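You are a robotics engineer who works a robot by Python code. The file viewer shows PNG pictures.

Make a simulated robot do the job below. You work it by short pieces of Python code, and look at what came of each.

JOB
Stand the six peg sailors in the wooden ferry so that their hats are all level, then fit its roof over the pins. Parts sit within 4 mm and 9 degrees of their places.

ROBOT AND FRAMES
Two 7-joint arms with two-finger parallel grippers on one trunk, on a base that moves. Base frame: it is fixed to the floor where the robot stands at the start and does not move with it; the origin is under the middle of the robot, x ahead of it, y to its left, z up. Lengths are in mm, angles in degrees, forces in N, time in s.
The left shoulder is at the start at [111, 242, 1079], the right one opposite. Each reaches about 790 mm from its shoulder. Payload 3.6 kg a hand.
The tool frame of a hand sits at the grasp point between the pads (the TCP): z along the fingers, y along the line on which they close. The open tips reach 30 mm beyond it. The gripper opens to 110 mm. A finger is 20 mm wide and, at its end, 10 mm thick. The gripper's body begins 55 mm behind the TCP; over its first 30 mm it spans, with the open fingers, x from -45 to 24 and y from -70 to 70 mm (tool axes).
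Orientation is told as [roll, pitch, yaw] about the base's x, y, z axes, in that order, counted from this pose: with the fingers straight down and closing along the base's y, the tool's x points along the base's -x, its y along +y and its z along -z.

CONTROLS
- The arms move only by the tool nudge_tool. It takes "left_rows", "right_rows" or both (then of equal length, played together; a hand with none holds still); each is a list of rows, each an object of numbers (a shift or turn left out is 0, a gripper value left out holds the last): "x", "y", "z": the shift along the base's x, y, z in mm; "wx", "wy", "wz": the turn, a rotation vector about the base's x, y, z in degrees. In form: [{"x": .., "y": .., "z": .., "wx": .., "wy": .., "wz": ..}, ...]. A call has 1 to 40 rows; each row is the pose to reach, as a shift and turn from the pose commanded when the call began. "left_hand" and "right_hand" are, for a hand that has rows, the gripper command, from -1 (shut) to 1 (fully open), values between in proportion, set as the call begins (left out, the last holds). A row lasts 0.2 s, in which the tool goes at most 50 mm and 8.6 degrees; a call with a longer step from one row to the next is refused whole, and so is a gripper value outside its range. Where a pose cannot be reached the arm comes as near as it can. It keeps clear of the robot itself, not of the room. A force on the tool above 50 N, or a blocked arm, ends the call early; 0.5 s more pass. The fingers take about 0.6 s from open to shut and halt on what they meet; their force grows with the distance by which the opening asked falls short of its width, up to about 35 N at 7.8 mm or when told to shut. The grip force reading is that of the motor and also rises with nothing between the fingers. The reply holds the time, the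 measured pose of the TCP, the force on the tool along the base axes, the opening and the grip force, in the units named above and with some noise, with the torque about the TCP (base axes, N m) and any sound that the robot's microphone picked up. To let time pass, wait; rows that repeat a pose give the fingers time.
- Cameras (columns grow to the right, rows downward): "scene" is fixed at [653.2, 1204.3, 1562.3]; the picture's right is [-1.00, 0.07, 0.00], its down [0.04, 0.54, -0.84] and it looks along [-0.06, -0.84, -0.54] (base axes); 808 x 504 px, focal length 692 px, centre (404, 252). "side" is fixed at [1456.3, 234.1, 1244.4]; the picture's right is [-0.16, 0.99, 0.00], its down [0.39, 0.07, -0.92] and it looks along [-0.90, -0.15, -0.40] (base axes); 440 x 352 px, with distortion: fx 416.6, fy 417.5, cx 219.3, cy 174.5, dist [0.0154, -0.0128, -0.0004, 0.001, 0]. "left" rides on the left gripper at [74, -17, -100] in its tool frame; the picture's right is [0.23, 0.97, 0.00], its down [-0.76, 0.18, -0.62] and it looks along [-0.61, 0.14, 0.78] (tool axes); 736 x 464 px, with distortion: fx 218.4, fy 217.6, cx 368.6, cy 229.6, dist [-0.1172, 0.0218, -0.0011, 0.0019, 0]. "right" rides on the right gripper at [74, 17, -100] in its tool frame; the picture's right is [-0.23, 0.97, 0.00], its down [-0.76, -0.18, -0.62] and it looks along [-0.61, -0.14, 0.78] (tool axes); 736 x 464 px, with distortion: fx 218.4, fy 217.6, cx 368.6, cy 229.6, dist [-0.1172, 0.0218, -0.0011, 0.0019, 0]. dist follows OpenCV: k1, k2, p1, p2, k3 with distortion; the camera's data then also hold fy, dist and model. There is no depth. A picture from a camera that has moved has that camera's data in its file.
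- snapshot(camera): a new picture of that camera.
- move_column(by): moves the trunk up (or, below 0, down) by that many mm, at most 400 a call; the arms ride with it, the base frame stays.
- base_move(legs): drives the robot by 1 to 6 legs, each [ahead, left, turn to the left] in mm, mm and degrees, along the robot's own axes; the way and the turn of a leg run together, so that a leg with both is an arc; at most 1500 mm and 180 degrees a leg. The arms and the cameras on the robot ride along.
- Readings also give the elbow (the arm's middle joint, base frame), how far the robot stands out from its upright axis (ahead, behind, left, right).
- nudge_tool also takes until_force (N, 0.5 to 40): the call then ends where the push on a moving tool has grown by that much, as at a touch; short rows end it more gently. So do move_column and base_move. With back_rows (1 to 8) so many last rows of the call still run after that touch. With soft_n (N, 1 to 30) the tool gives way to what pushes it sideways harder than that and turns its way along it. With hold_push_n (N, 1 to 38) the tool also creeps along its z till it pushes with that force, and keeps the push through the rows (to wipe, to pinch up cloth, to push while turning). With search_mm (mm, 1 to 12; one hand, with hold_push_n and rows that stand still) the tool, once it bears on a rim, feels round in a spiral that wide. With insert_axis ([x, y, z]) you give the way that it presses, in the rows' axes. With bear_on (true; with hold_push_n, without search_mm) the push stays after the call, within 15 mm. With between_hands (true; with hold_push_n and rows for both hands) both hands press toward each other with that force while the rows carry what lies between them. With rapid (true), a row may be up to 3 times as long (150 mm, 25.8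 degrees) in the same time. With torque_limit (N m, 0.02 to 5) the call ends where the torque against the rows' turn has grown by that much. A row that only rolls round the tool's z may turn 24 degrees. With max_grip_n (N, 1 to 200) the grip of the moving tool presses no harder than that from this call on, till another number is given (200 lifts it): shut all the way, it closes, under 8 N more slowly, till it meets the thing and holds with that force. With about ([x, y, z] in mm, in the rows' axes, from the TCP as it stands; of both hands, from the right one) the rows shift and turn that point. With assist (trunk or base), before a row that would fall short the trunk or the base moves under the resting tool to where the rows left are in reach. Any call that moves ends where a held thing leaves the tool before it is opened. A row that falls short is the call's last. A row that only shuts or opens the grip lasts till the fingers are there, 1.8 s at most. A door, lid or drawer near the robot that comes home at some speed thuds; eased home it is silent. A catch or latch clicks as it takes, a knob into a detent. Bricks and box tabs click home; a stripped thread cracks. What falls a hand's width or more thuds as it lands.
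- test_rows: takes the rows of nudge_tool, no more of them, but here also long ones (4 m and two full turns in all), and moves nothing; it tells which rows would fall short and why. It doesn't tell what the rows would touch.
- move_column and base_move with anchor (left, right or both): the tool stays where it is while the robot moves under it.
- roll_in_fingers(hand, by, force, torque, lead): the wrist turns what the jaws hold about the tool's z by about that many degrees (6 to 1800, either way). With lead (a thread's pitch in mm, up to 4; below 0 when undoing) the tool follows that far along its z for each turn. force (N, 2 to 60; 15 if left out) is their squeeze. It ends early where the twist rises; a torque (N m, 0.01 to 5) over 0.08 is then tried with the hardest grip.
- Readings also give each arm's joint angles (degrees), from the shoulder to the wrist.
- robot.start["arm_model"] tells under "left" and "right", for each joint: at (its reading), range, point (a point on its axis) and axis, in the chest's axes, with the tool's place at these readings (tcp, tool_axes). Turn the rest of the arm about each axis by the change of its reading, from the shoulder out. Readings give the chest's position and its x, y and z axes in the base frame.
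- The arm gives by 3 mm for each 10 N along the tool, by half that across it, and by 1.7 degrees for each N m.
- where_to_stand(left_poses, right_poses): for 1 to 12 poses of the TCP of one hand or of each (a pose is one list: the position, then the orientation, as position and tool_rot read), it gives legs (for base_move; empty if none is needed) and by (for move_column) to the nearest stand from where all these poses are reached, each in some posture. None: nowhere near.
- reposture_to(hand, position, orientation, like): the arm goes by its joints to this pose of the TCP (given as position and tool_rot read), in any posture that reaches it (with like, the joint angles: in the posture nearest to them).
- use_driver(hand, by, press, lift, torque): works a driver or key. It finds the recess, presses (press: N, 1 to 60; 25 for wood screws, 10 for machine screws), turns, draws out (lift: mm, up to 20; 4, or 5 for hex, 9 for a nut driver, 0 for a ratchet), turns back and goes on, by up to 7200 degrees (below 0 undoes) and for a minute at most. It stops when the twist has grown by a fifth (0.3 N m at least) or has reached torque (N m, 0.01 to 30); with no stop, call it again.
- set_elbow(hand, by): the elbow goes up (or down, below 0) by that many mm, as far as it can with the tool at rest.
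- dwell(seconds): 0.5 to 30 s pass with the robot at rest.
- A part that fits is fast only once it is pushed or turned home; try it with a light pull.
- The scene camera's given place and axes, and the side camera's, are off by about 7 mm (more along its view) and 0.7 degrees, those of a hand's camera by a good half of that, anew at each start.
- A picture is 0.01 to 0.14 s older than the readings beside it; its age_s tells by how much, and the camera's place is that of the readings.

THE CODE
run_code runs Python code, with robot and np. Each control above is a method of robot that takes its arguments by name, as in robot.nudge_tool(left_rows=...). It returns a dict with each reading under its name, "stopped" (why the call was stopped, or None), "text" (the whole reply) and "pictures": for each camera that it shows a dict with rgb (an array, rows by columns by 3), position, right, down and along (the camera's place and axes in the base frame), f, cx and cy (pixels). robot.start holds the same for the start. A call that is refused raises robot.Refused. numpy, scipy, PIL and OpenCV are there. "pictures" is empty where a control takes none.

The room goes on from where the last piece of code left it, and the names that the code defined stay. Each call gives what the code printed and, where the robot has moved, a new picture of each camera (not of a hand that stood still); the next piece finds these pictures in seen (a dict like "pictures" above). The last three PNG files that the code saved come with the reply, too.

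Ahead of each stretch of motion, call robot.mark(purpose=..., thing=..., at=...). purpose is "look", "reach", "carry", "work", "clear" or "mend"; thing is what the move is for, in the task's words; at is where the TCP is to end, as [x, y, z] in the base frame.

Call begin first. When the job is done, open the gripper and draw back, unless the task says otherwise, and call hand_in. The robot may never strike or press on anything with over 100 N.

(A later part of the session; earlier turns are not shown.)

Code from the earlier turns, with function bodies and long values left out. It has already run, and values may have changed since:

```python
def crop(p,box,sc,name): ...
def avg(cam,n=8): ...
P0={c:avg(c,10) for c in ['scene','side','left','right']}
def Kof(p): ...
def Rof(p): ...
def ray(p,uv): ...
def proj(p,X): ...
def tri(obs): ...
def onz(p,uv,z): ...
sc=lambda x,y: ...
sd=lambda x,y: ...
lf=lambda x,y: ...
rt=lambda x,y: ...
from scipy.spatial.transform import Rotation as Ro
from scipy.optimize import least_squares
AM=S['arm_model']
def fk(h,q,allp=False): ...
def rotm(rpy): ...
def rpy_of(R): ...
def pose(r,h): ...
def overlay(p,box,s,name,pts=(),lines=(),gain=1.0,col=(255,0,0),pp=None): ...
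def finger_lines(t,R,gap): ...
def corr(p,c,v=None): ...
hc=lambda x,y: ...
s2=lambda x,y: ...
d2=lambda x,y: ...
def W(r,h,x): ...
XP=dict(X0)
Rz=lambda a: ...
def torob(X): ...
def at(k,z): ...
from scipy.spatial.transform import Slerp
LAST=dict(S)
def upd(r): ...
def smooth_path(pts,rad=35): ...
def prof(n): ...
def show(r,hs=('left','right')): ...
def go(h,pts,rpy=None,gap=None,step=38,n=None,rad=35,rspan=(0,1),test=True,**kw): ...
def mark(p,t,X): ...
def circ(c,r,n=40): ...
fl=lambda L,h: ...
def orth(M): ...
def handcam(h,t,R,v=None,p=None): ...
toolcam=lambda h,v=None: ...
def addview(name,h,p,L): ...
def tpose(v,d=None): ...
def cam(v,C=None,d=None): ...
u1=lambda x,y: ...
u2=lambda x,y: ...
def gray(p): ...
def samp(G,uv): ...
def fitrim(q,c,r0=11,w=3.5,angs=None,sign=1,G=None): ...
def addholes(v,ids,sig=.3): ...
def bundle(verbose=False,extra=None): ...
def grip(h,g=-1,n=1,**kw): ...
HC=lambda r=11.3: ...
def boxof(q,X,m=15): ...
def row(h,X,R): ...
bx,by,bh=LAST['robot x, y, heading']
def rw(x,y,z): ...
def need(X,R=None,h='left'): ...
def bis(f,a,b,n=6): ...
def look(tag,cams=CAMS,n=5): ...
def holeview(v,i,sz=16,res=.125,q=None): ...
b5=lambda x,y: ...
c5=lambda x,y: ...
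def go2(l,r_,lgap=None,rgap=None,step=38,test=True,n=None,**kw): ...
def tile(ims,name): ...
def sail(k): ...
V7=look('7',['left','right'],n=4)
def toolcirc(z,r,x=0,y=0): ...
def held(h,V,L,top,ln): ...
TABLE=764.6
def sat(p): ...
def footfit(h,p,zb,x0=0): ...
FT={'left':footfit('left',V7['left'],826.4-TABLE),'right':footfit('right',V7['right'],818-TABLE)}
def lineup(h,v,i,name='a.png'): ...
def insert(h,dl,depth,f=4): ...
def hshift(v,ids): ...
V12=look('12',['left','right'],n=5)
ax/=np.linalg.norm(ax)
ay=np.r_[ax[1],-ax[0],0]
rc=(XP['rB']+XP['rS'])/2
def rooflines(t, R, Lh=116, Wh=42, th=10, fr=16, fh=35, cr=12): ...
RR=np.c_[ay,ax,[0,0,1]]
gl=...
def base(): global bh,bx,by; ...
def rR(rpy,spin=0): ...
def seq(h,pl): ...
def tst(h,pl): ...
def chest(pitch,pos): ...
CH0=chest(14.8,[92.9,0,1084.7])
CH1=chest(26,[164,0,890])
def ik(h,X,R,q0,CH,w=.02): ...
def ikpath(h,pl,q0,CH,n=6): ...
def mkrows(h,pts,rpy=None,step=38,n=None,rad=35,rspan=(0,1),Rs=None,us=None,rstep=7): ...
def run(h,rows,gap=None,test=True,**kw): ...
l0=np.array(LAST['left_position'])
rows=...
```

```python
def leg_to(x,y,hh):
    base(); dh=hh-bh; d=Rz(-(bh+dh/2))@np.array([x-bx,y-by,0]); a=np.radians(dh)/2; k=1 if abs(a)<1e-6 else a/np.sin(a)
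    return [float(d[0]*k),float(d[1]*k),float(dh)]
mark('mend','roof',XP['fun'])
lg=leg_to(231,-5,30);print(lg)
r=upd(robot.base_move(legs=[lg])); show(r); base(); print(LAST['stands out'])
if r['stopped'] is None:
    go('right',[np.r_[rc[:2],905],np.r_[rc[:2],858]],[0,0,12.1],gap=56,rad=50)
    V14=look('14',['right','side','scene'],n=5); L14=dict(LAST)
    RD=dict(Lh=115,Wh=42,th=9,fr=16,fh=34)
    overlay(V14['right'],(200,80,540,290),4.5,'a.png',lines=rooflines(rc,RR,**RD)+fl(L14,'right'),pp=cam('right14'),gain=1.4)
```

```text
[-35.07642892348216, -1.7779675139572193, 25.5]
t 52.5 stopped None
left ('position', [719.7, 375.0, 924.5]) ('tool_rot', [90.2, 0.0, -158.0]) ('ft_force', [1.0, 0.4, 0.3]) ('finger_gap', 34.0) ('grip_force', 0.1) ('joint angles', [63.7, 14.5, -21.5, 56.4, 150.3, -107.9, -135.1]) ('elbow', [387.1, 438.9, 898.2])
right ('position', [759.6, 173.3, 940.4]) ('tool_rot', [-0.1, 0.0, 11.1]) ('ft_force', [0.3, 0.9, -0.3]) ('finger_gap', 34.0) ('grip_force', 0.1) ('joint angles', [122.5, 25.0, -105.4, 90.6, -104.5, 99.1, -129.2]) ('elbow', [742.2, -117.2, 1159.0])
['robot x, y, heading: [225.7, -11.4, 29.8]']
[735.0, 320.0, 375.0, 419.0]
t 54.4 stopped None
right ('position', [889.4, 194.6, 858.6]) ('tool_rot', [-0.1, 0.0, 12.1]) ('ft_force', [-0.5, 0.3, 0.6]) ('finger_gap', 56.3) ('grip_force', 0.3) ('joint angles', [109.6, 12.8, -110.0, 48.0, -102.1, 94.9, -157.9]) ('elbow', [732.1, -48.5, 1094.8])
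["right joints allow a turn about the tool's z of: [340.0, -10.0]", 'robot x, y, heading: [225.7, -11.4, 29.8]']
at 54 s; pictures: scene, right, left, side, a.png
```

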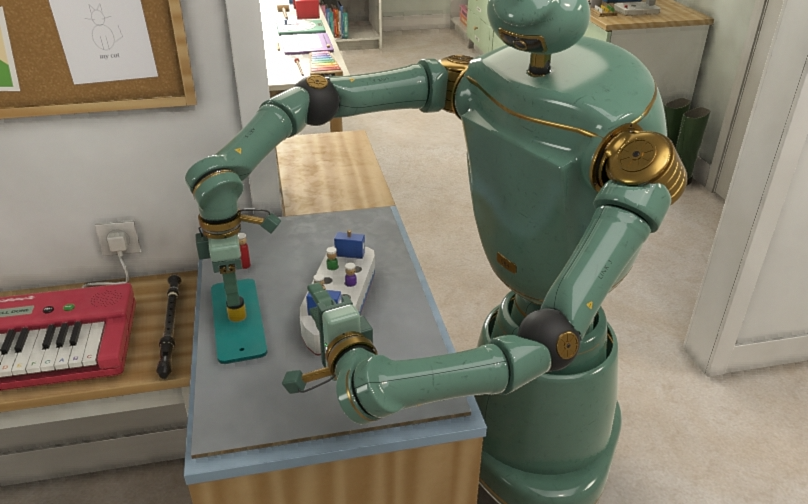

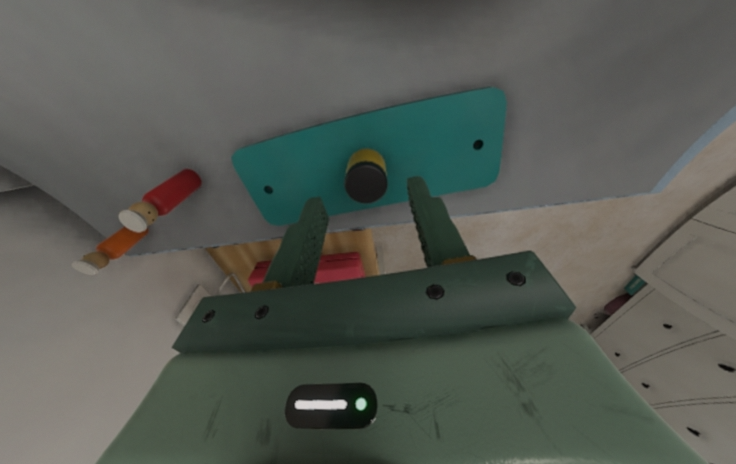

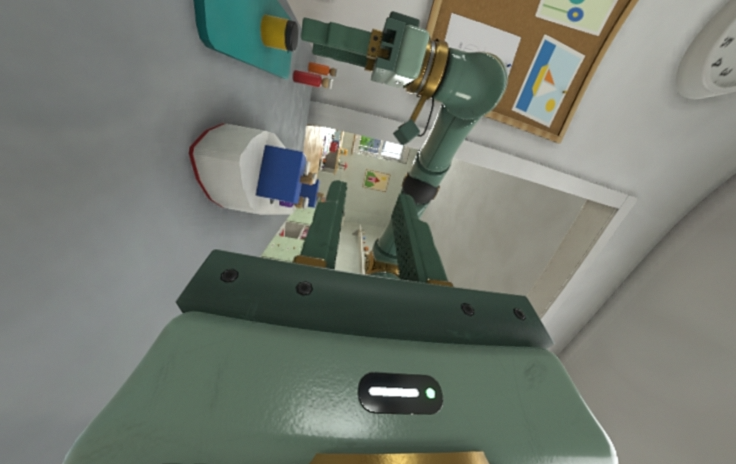

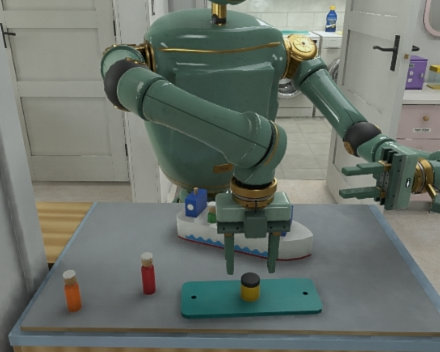

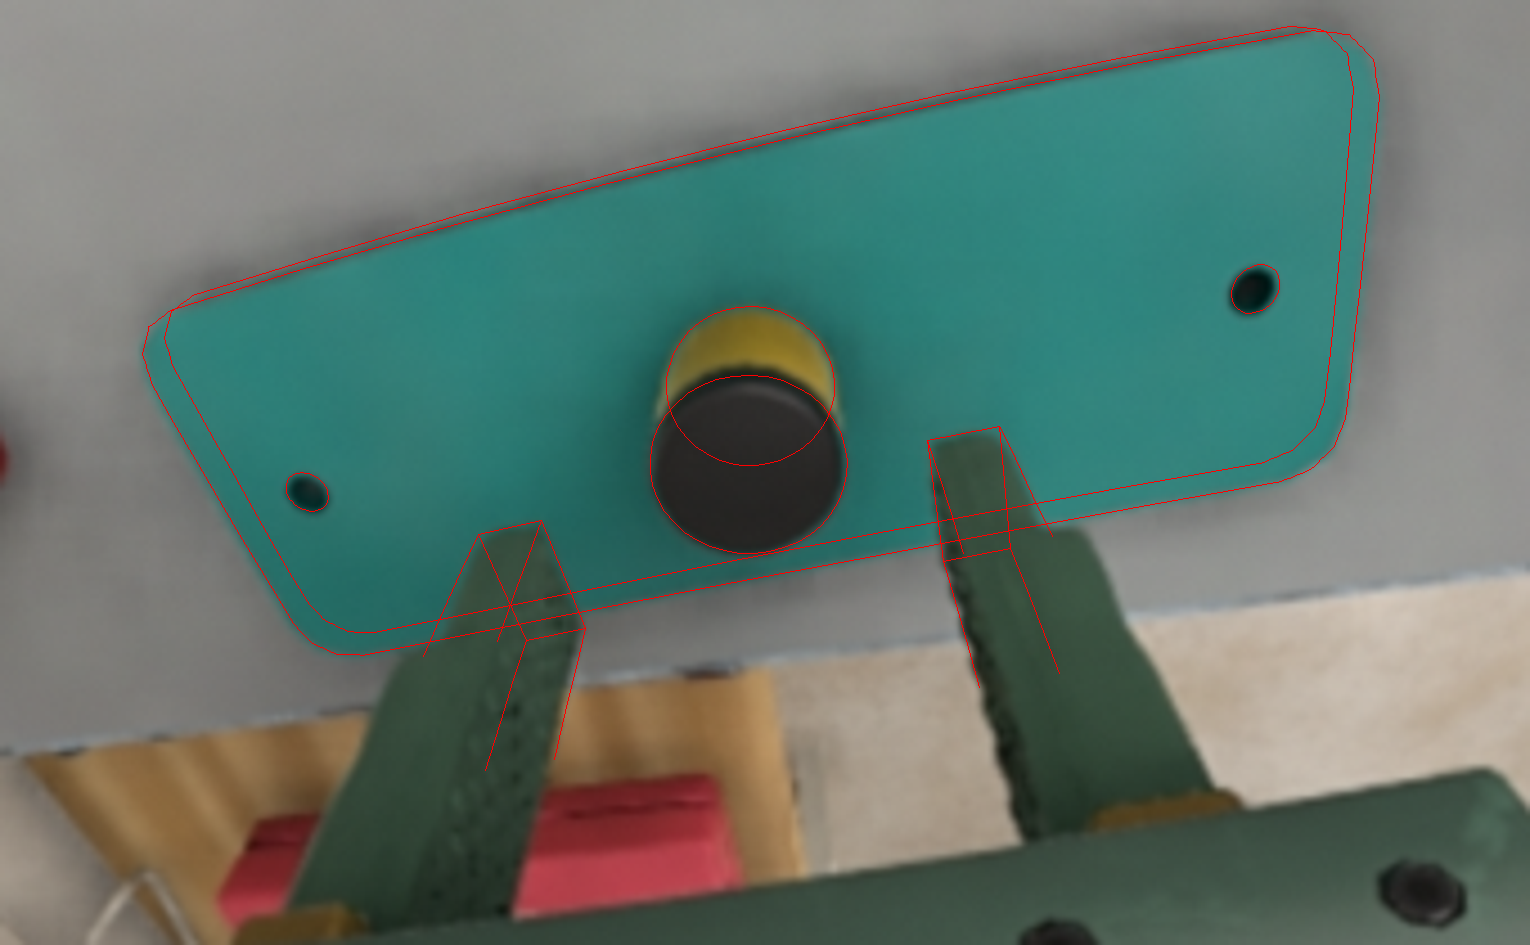

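```python
go('right',[rc+[-.3,0,34]],[0,0,12.1],step=22)
grip('right')
t,R=pose(LAST,'right'); ROOF={'right':(R.T@(rc+[-.3,0,-.5]-t)*[1,0,1],R.T@RR)}; print(ROOF)
tl,Rl=pose(LAST,'left'); zl=Rl[:,2]; yawh=np.degrees(np.arctan2(zl[0],-zl[1])); Rh=rotm([0,0,yawh]); print(zl,yawh)
cen=tl+95*zl+[0,0,4.5]; hto=cen-Rh@ROOF['right'][0]
mark('mend','roof',hto)
if LAST['right_finger_gap']>25:
    go('right',[t+[0,0,85],hto+62*zl+[10,-5,0]],[0,0,yawh],rad=60,rspan=(.3,1),step=34)
    V15=look('15',n=4); L15=dict(LAST)
    def roofw(h,L=None):
        t,R=pose(L or LAST,h); return t+R@ROOF[h][0],R@ROOF[h][1]
    ls=rooflines(*roofw('right'),**RD)
    overlay(V15['left'],(240,0,500,280),4,'a.png',lines=ls+fl(L15,'left'),pp=cam('left15'),gain=1.3)
    overlay(V15['side'],(230,120,440,260),6,'b.png',lines=ls+fl(L15,'left'),pp=cam('side0'),gain=1.2)
```

```text
t 55.6 stopped None
right ('position', [886.7, 195.3, 808.6]) ('tool_rot', [-0.1, 0.0, 12.1]) ('ft_force', [-0.5, -0.2, -0.5]) ('finger_gap', 56.3) ('grip_force', 0.0) ('joint angles', [104.2, 11.9, -109.9, 46.4, -102.7, 89.6, -155.7]) ('elbow', [730.3, -39.8, 1067.1])
["right joints allow a turn about the tool's z of: [330.0, -10.0]", 'robot x, y, heading: [225.7, -11.4, 29.8]']
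t 56.1 stopped None
right ('position', [888.2, 195.0, 807.7]) ('tool_rot', [-0.1, 0.0, 12.1]) ('ft_force', [-0.2, 0.5, -0.2]) ('finger_gap', 31.3) ('grip_force', 35.2) ('joint angles', [104.2, 11.8, -109.9, 46.1, -102.7, 89.7, -156.1]) ('elbow', [730.3, -39.8, 1067.1])
["right joints allow a turn about the tool's z of: [330.0, -10.0]", 'robot x, y, heading: [225.7, -11.4, 29.8]']
{'right': (array([ 0.71,  0.  , 33.61]), array([[-1., -0.,  0.],
       [-0.,  1., -0.],
       [ 0., -0., -1.]]))}
[ 0.37 -0.93  0.  ] 21.90000000000002
t 58.4 stopped None
right ('position', [786.8, 224.4, 963.8]) ('tool_rot', [0.2, -0.1, 21.8]) ('ft_force', [1.3, 0.4, -0.9]) ('finger_gap', 31.3) ('grip_force', 34.5) ('joint angles', [123.5, 14.2, -106.9, 71.2, -100.6, 102.1, -150.4]) ('elbow', [726.3, -57.2, 1170.0])
["right joints allow a turn about the tool's z of: [340.0, -20.0]", 'robot x, y, heading: [225.7, -11.4, 29.8]']
at 58 s; pictures: scene, right, side, a.png, b.png
```

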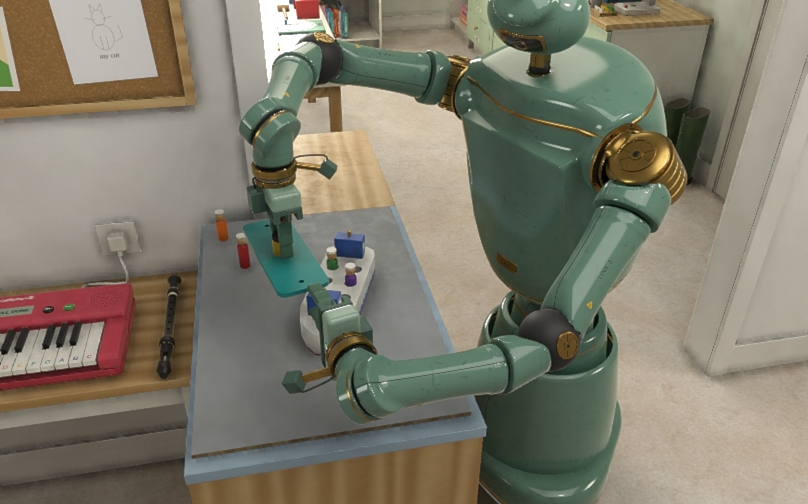

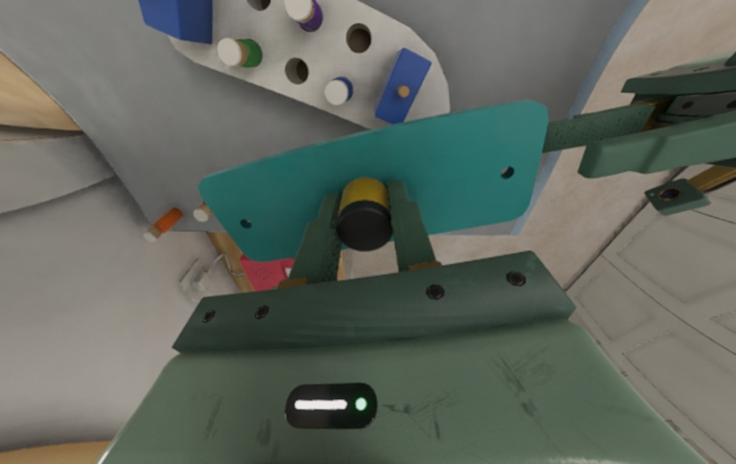

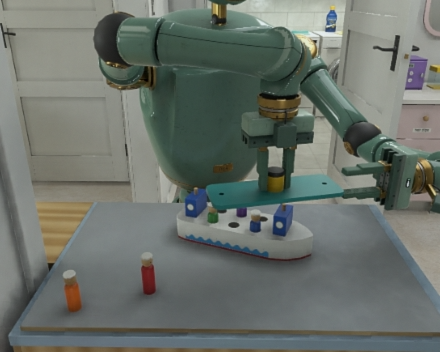

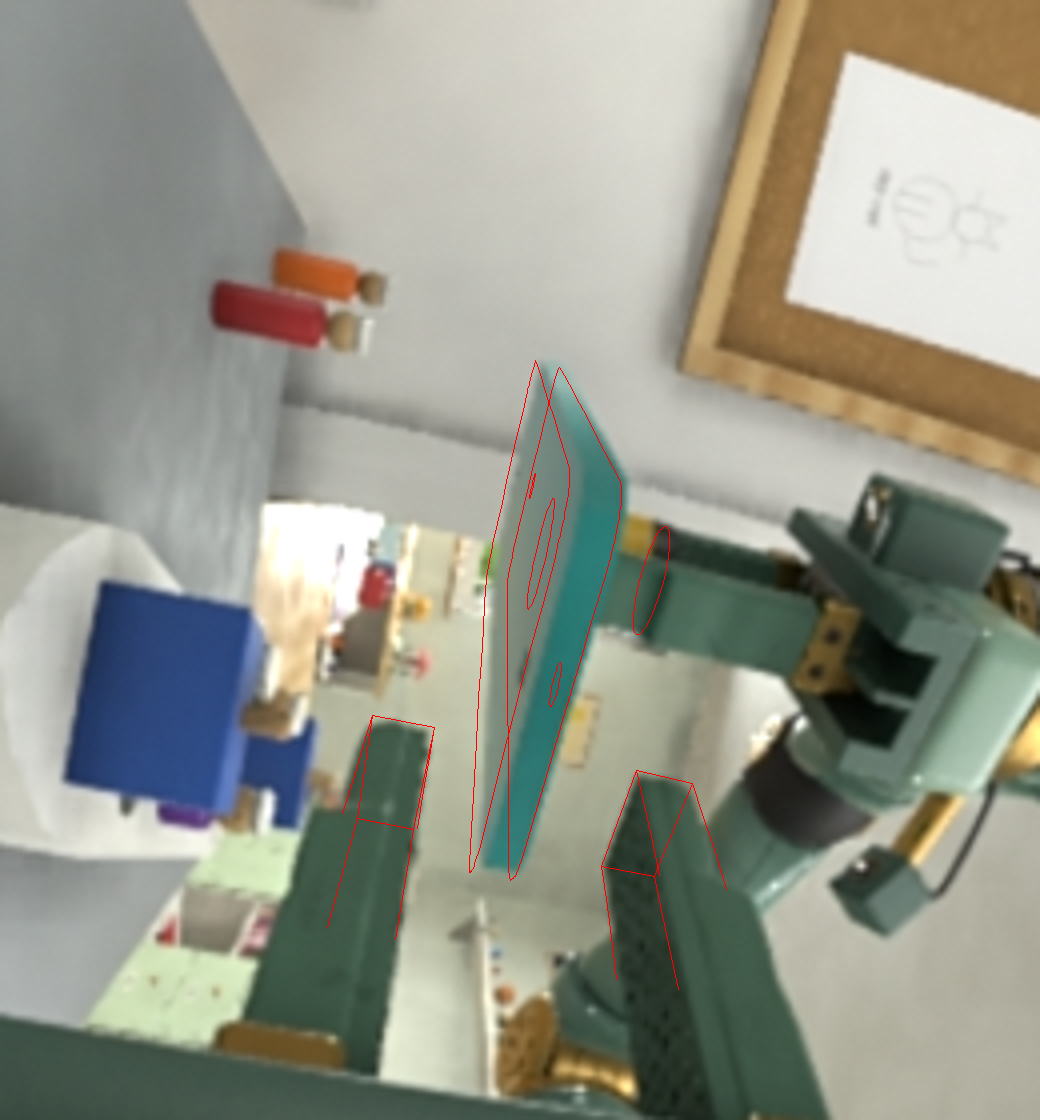

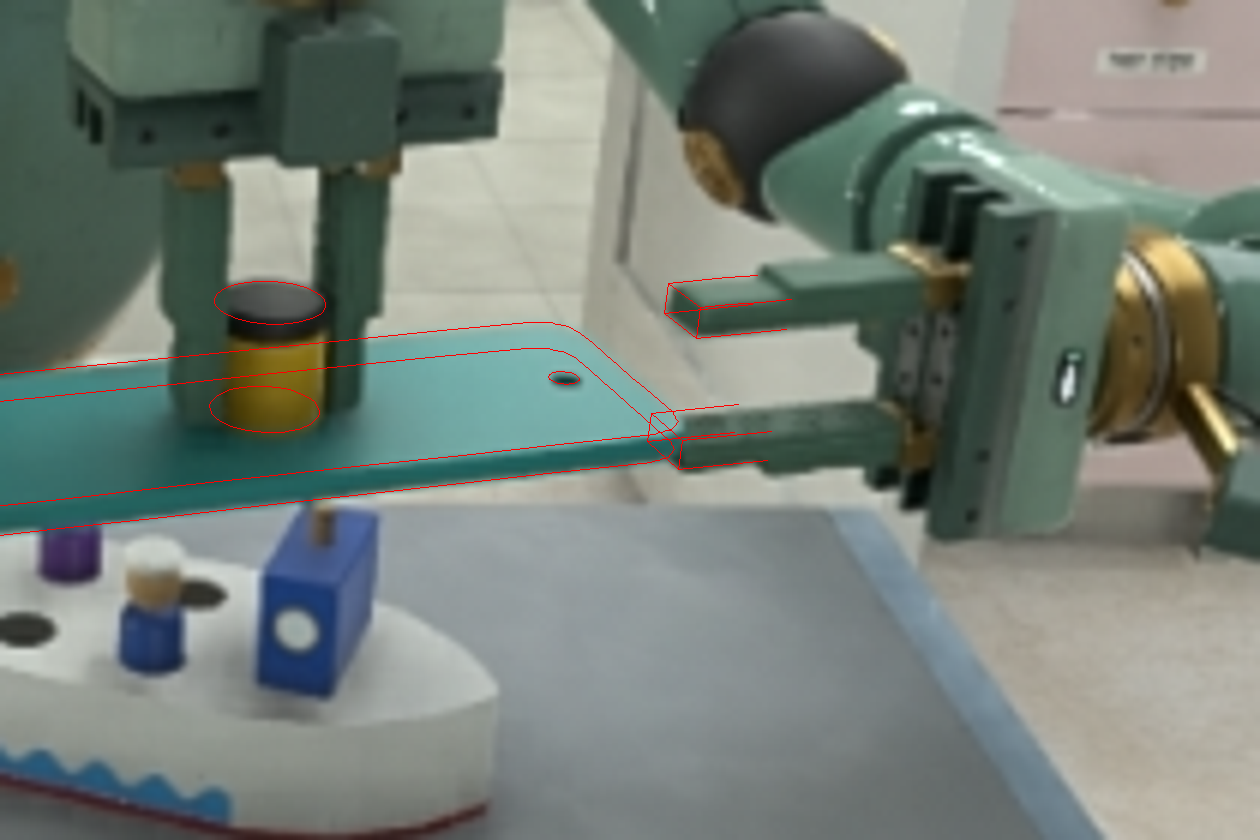

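```python
RD['th']=8
go('right',[hto+[0,0,-.8]],[0,0,yawh],step=22)
r=grip('left'); show(r,['right'])
tl,Rl=pose(LAST,'left'); a,b=roofw('right'); ROOF['left']=(Rl.T@(a-tl),Rl.T@b); print(ROOF['left'])
```

```text
t 59.8 stopped None
right ('position', [756.4, 287.6, 963.8]) ('tool_rot', [0.1, 0.0, 21.7]) ('ft_force', [-0.8, 0.6, -0.4]) ('finger_gap', 31.3) ('grip_force', 35.6) ('joint angles', [121.8, 1.7, -106.4, 58.5, -99.7, 103.6, -150.7]) ('elbow', [695.4, 3.5, 1163.2])
["right joints allow a turn about the tool's z of: [330.0, -20.0]", 'robot x, y, heading: [225.7, -11.4, 29.8]']
t 60.7 stopped None
left ('position', [720.2, 375.5, 926.0]) ('tool_rot', [90.4, 0.1, -158.3]) ('ft_force', [-0.7, -1.6, 2.9]) ('finger_gap', 7.9) ('grip_force', 35.1) ('joint angles', [63.8, 14.4, -21.5, 56.3, 150.5, -108.0, -135.1]) ('elbow', [387.4, 438.4, 899.4])
["left joints allow a turn about the tool's z of: [70.0, -310.0]", 'robot x, y, heading: [225.7, -11.4, 29.8]']
t 60.7 stopped None
right ('position', [756.8, 286.7, 962.6]) ('tool_rot', [-0.2, -0.1, 21.7]) ('ft_force', [1.1, 1.5, -3.5]) ('finger_gap', 31.3) ('grip_force', 35.0) ('joint angles', [121.8, 1.5, -106.6, 58.3, -99.7, 103.7, -150.8]) ('elbow', [693.2, 2.9, 1161.5])
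["left joints allow a turn about the tool's z of: [70.0, -310.0]", 'robot x, y, heading: [225.7, -11.4, 29.8]']
(array([ 0.52,  2.31, 96.18]), array([[ 1.  ,  0.  , -0.  ],
       [-0.  ,  0.01,  1.  ],
       [ 0.  , -1.  ,  0.01]]))
at 61 s; pictures: scene, right, left, side
```

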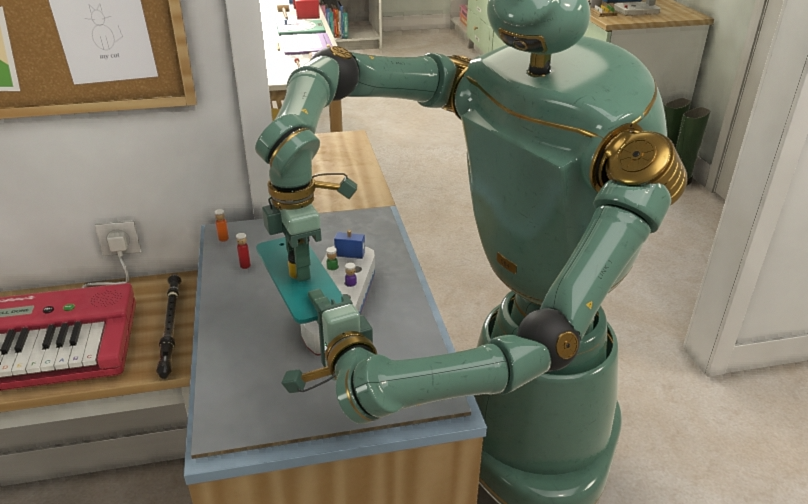

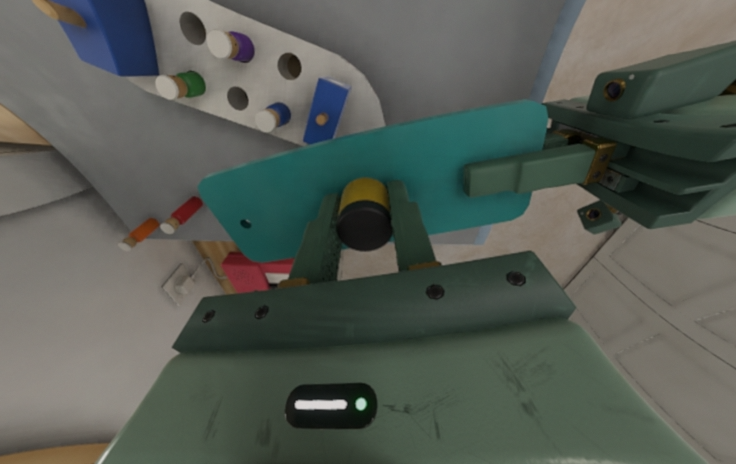

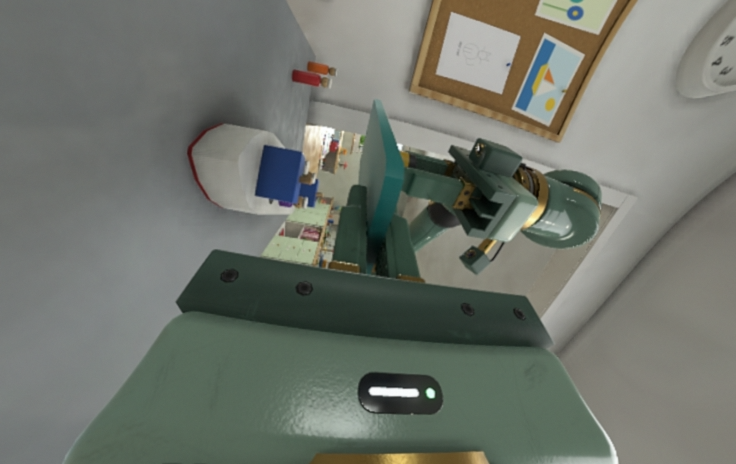

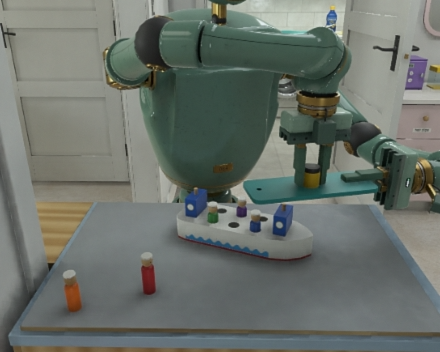

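```python
mark('mend','red peg sailor',at('red',853))
grip('right',48/55-1)
t,R=pose(LAST,'right')
go('right',[t-R[:,0]*50+[0,0,12],[895,130,965],at('red',930),at('red',889)],[0,0,-14],rad=40,rspan=(.15,1))
V16=look('16',n=5); L16=dict(LAST)
prof_s=[(0,9.6),(-4,9.6),(-12,9.7),(-22,9),(-24,10.9),(-74.5,10.9),(-76.5,9)]
ls=[circ(XP['red']+[0,0,z],r_) for z,r_ in prof_s]
q=cam('left15');b=boxof(q,ls,8)
tile([overlay(V15['left'],b,13,None,pp=q),overlay(V15['left'],b,13,None,lines=ls,pp=q)],'a.png')
overlay(V16['right'],(310,120,430,250),6.3,'b.png',lines=fl(L16,'right')+sail('red'),pp=cam('right16'),gain=1.4)
ROOF['left']=(np.array([.5,4,96.2]),np.array([[1.,0,0],[0,0,1],[0,-1,0]]))
tile([overlay(V16['left'],(330,80,430,260),5,None,lines=rooflines(*ROOF['left'],**RD),pp=toolcam('left'),gain=1.3),overlay(V16['side'],(230,140,400,230),6,None,lines=rooflines(*roofw('left'),**RD),pp=cam('side0'),gain=1.2)],'c.png')
```

```text
t 61.5 stopped None
right ('position', [755.6, 286.1, 961.9]) ('tool_rot', [-0.2, -0.1, 22.1]) ('ft_force', [-0.4, 0.0, 0.1]) ('finger_gap', 48.6) ('grip_force', 0.1) ('joint angles', [121.9, 1.5, -106.6, 58.3, -99.7, 103.9, -151.3]) ('elbow', [694.1, 3.6, 1161.2])
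["right joints allow a turn about the tool's z of: [330.0, -20.0]", 'robot x, y, heading: [225.7, -11.4, 29.8]']
t 64.9 stopped None
right ('position', [896.2, 19.5, 889.5]) ('tool_rot', [0.2, -0.1, -14.3]) ('ft_force', [0.1, -0.1, 0.7]) ('finger_gap', 48.6) ('grip_force', 0.1) ('joint angles', [119.9, 45.4, -113.6, 83.4, -106.1, 94.0, -129.4]) ('elbow', [747.7, -225.3, 1132.1])
["right joints allow a turn about the tool's z of: [330.0, -40.0]", 'robot x, y, heading: [225.7, -11.4, 29.8]']
at 65 s; pictures: scene, right, side, a.png, b.png, c.png
```

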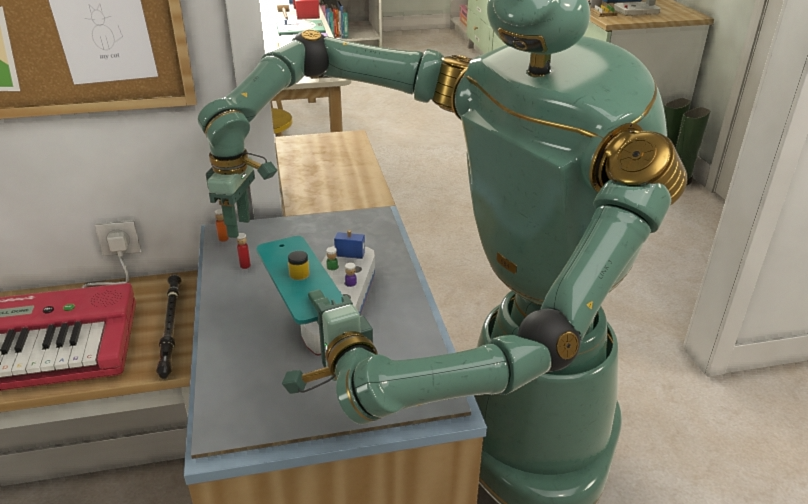

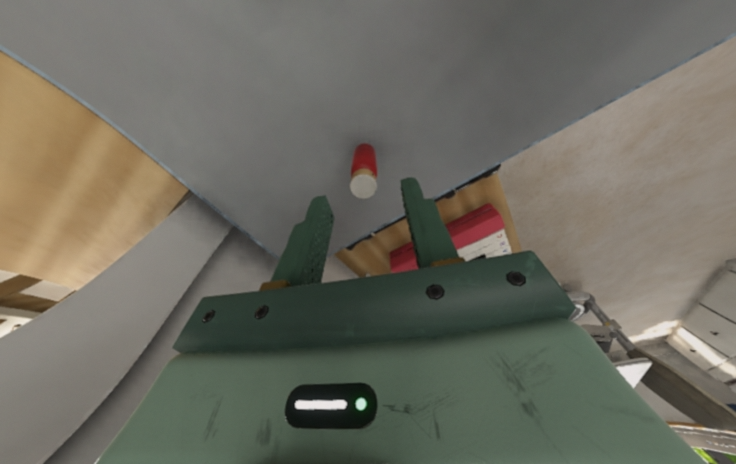

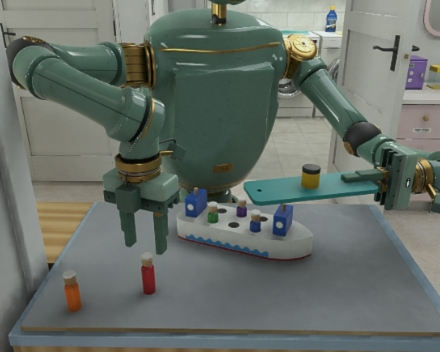

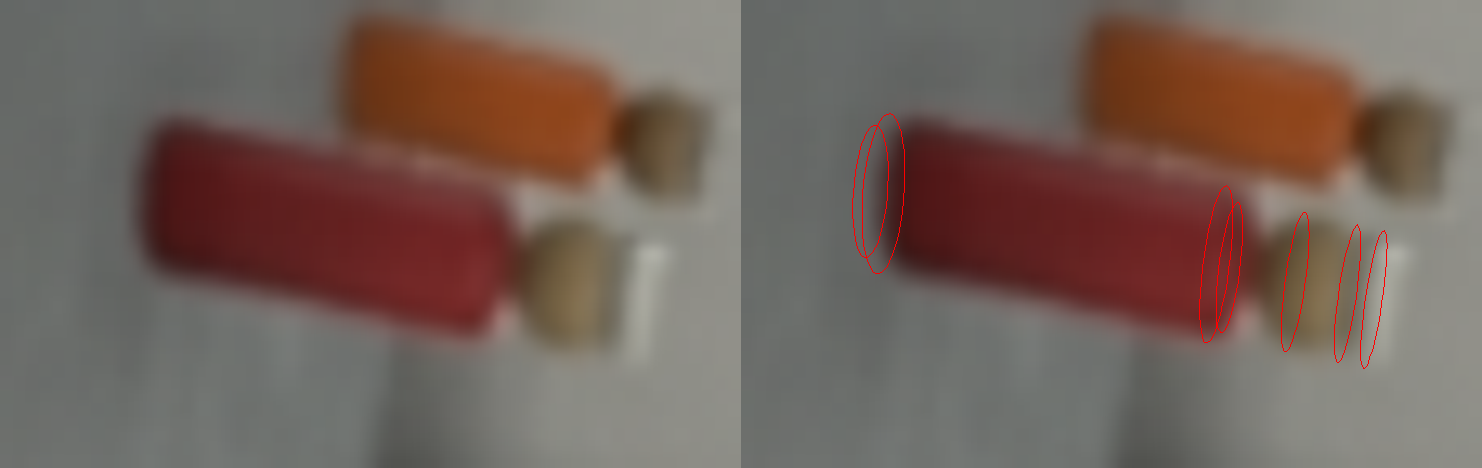

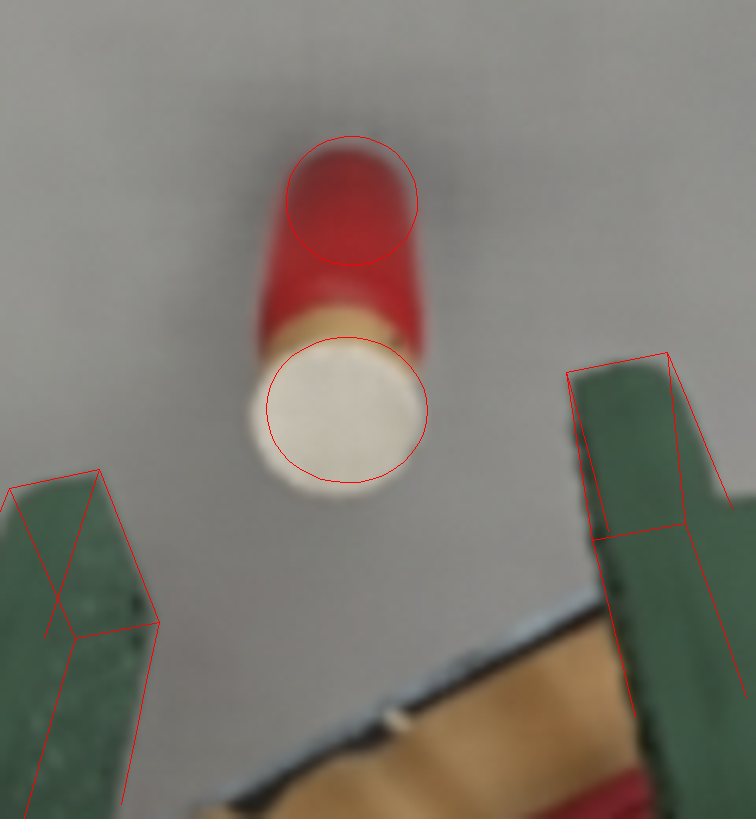

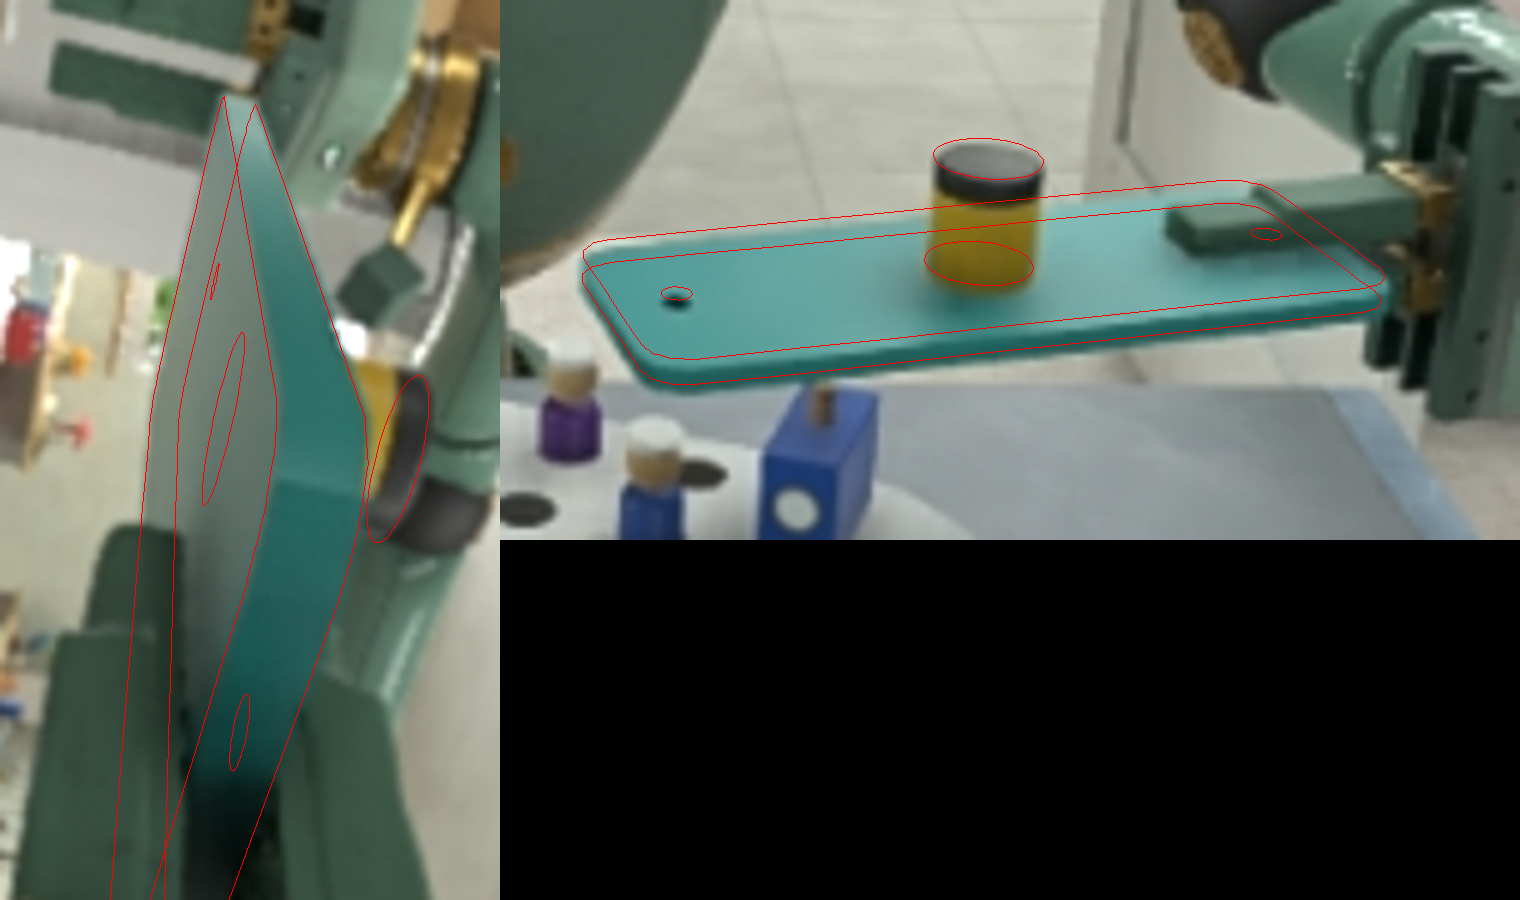

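```python
g=onz(cam('right16'),(310+339/6.3,120+423/6.3),842); print(g)
go('right',[g+[0,0,11.5]],[0,0,-14],step=22)
grip('right')
V17=look('17',['right','side'],n=5); L17=dict(LAST)
FT['right']=footfit('right',V17['right'],LAST['right_position'][2]-TABLE); print(FT)
t,R=pose(LAST,'right')
q=cam('side0')
tile([held('right',V17,L17,FT['right'][2]-77,77),overlay(V17['side'],(125,235,175,300),13,None,lines=fl(L17,'right'),pp=q,gain=1.3)],'a.png')
```

```text
[895.13  18.6  842.  ]
t 65.8 stopped None
right ('position', [896.3, 20.9, 853.2]) ('tool_rot', [0.1, 0.2, -14.1]) ('ft_force', [-0.3, -0.5, -0.2]) ('finger_gap', 48.6) ('grip_force', 0.0) ('joint angles', [115.5, 45.4, -113.5, 83.1, -106.7, 89.7, -127.6]) ('elbow', [750.3, -221.5, 1113.9])
["right joints allow a turn about the tool's z of: [320.0, -40.0]", 'robot x, y, heading: [225.7, -11.4, 29.8]']
t 66.3 stopped None
right ('position', [895.8, 21.4, 853.3]) ('tool_rot', [0.0, 0.3, -14.1]) ('ft_force', [0.3, 1.4, 0.3]) ('finger_gap', 17.8) ('grip_force', 34.6) ('joint angles', [115.5, 45.3, -113.5, 83.2, -106.7, 89.8, -127.6]) ('elbow', [750.3, -221.5, 1113.9])
["right joints allow a turn about the tool's z of: [320.0, -40.0]", 'robot x, y, heading: [225.7, -11.4, 29.8]']
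right foot [-0.93 -0.4 ] 0.1 free r [-1.17 -0.46 10.4 ]
{'left': array([ 0.41, -0.04, 57.8 ]), 'right': array([-0.93, -0.4 , 88.7 ])}
at 66 s; pictures: scene, right, side, a.png
```

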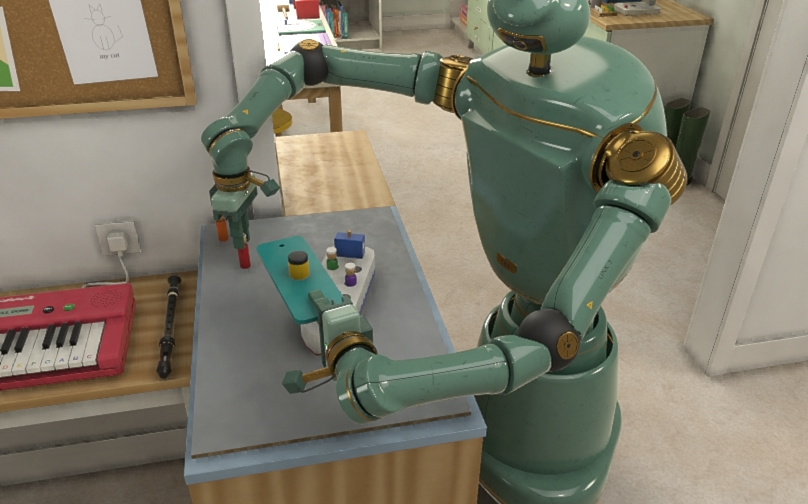

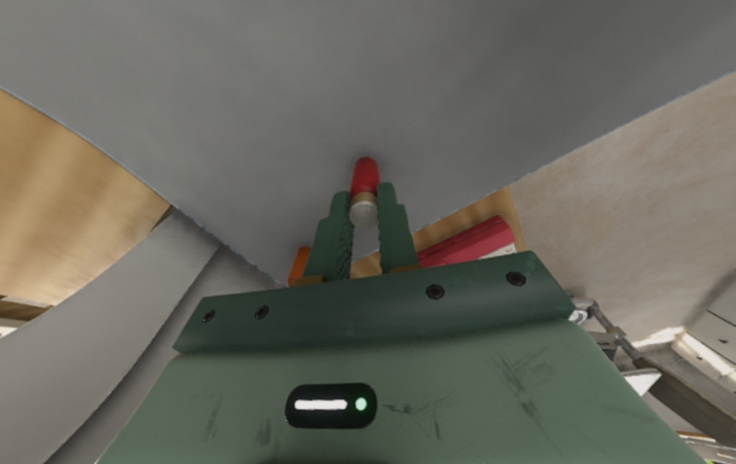

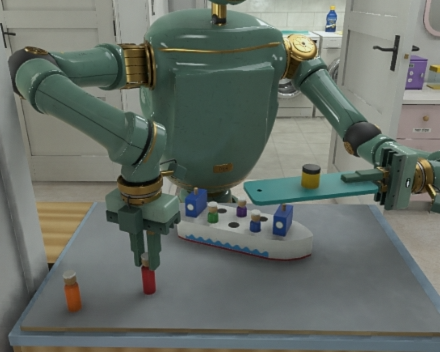

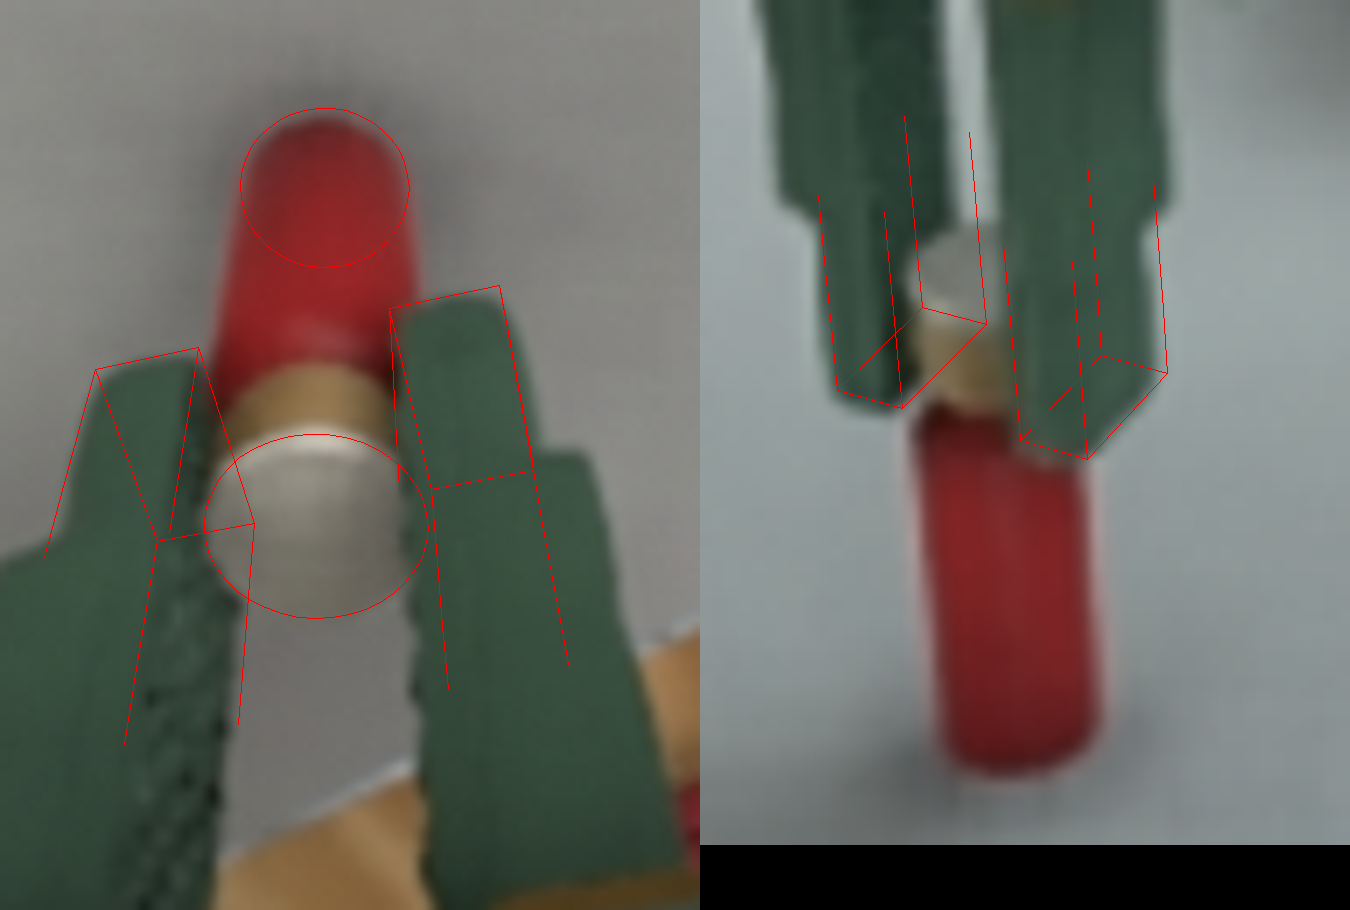

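```python
mark('mend','yellow peg sailor',[310,322,95])
t,R=pose(LAST,'right')
go('right',[t+[0,0,22]],step=22)
lg=leg_to(165,-11,29.8); print(lg)
r=upd(robot.base_move(legs=[lg])); show(r); base()
V18=look('18',['right','left'],n=3); footfit('right',V18['right'],FT['right'][2])
```

```text
t 67.0 stopped None
right ('position', [893.6, 21.2, 876.3]) ('tool_rot', [0.0, 0.3, -14.1]) ('ft_force', [0.4, -0.3, 0.2]) ('finger_gap', 17.8) ('grip_force', 34.9) ('joint angles', [118.2, 45.4, -113.4, 83.7, -106.4, 92.6, -128.7]) ('elbow', [747.7, -223.5, 1121.3])
["right joints allow a turn about the tool's z of: [320.0, -40.0]", 'robot x, y, heading: [225.7, -11.4, 29.8]']
[-52.47457343508292, 30.513425615720177, 0.0]
t 68.4 stopped None
left ('position', [659.9, 375.9, 925.9]) ('tool_rot', [89.9, 0.0, -158.1]) ('ft_force', [0.5, -0.2, 0.3]) ('finger_gap', 7.9) ('grip_force', 34.5) ('joint angles', [63.7, 14.6, -21.6, 56.5, 150.2, -107.9, -135.0]) ('elbow', [322.3, 436.9, 900.1])
right ('position', [834.3, 20.6, 875.4]) ('tool_rot', [0.0, 0.3, -14.0]) ('ft_force', [-0.2, -0.3, -0.1]) ('finger_gap', 17.8) ('grip_force', 34.6) ('joint angles', [118.2, 45.4, -113.4, 83.6, -106.4, 92.6, -128.7]) ('elbow', [689.0, -220.7, 1122.3])
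['robot x, y, heading: [165.6, -10.4, 30.2]']
right foot [-0.95 -0.42] 0.11 free r [-1.38 -0.53 10.58]
at 68 s; pictures: scene, right, left, side
```

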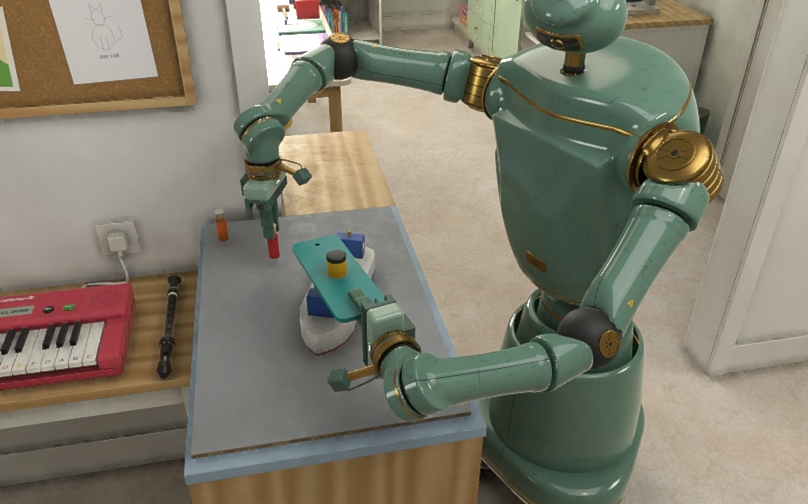

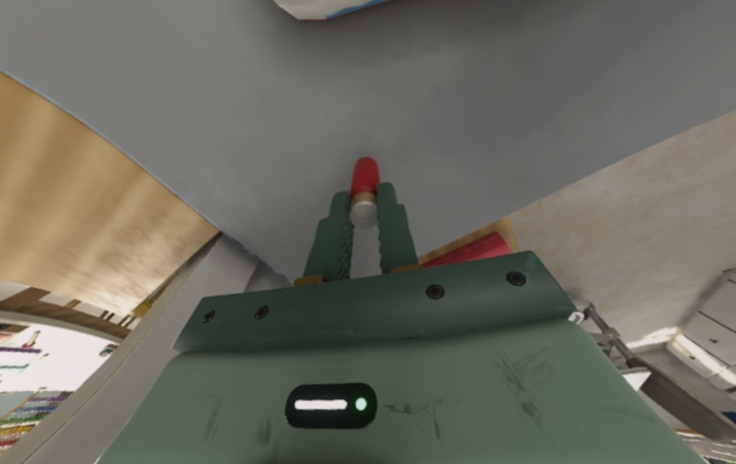

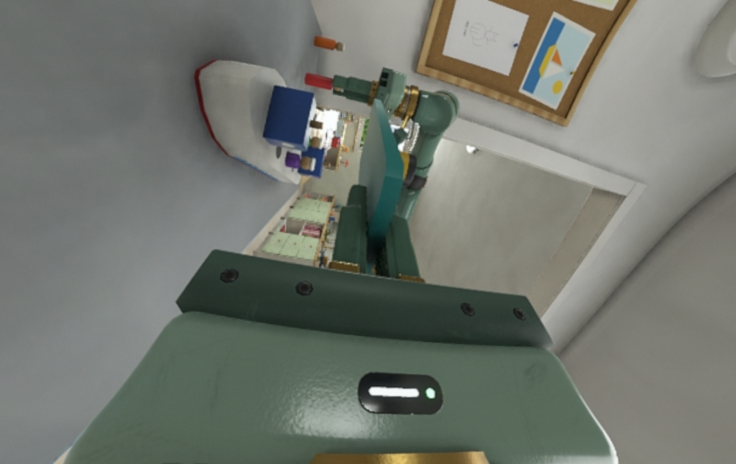

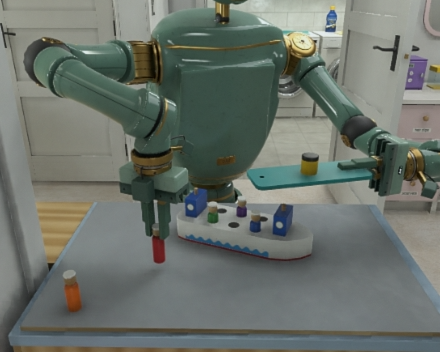

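```python
t,R=pose(LAST,'right')
run('right',mkrows('right',[t+[0,0,95],rw(630,-215,985)],Rs=[rR([0,0,-110])],us=[.1,1],rad=50,rstep=8))
lg=leg_to(88,42,90); print(lg)
if LAST['right_finger_gap']>16:
    r=upd(robot.base_move(legs=[lg])); show(r); base()
```

```text
t 71.8 stopped None
right ('position', [818.5, 120.2, 985.5]) ('tool_rot', [0.1, -0.3, -79.5]) ('ft_force', [0.0, 0.1, -0.2]) ('finger_gap', 17.8) ('grip_force', 35.0) ('joint angles', [124.5, 28.5, -106.9, 69.1, -106.8, 109.3, -67.8]) ('elbow', [686.8, -136.0, 1168.0])
["right joints allow a turn about the tool's z of: [260.0, -100.0]", 'robot x, y, heading: [165.8, -10.4, 30.2]']
[6.9544240785455065, 97.95102912850075, 59.8]
t 74.9 stopped None
left ('position', [-13.8, 660.3, 924.6]) ('tool_rot', [89.9, 0.1, -96.9]) ('ft_force', [0.4, -0.3, 0.1]) ('finger_gap', 7.9) ('grip_force', 34.9) ('joint angles', [63.7, 14.6, -21.6, 56.5, 150.2, -107.9, -135.0]) ('elbow', [-231.2, 392.1, 895.2])
right ('position', [287.5, 676.0, 983.1]) ('tool_rot', [0.0, -0.4, -18.3]) ('ft_force', [0.5, 0.3, 0.3]) ('finger_gap', 17.8) ('grip_force', 34.4) ('joint angles', [124.5, 28.6, -107.0, 69.2, -106.8, 109.3, -67.8]) ('elbow', [444.9, 437.7, 1167.3])
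['robot x, y, heading: [89.0, 43.2, 91.0]']
at 75 s; pictures: scene, right, left, side
```

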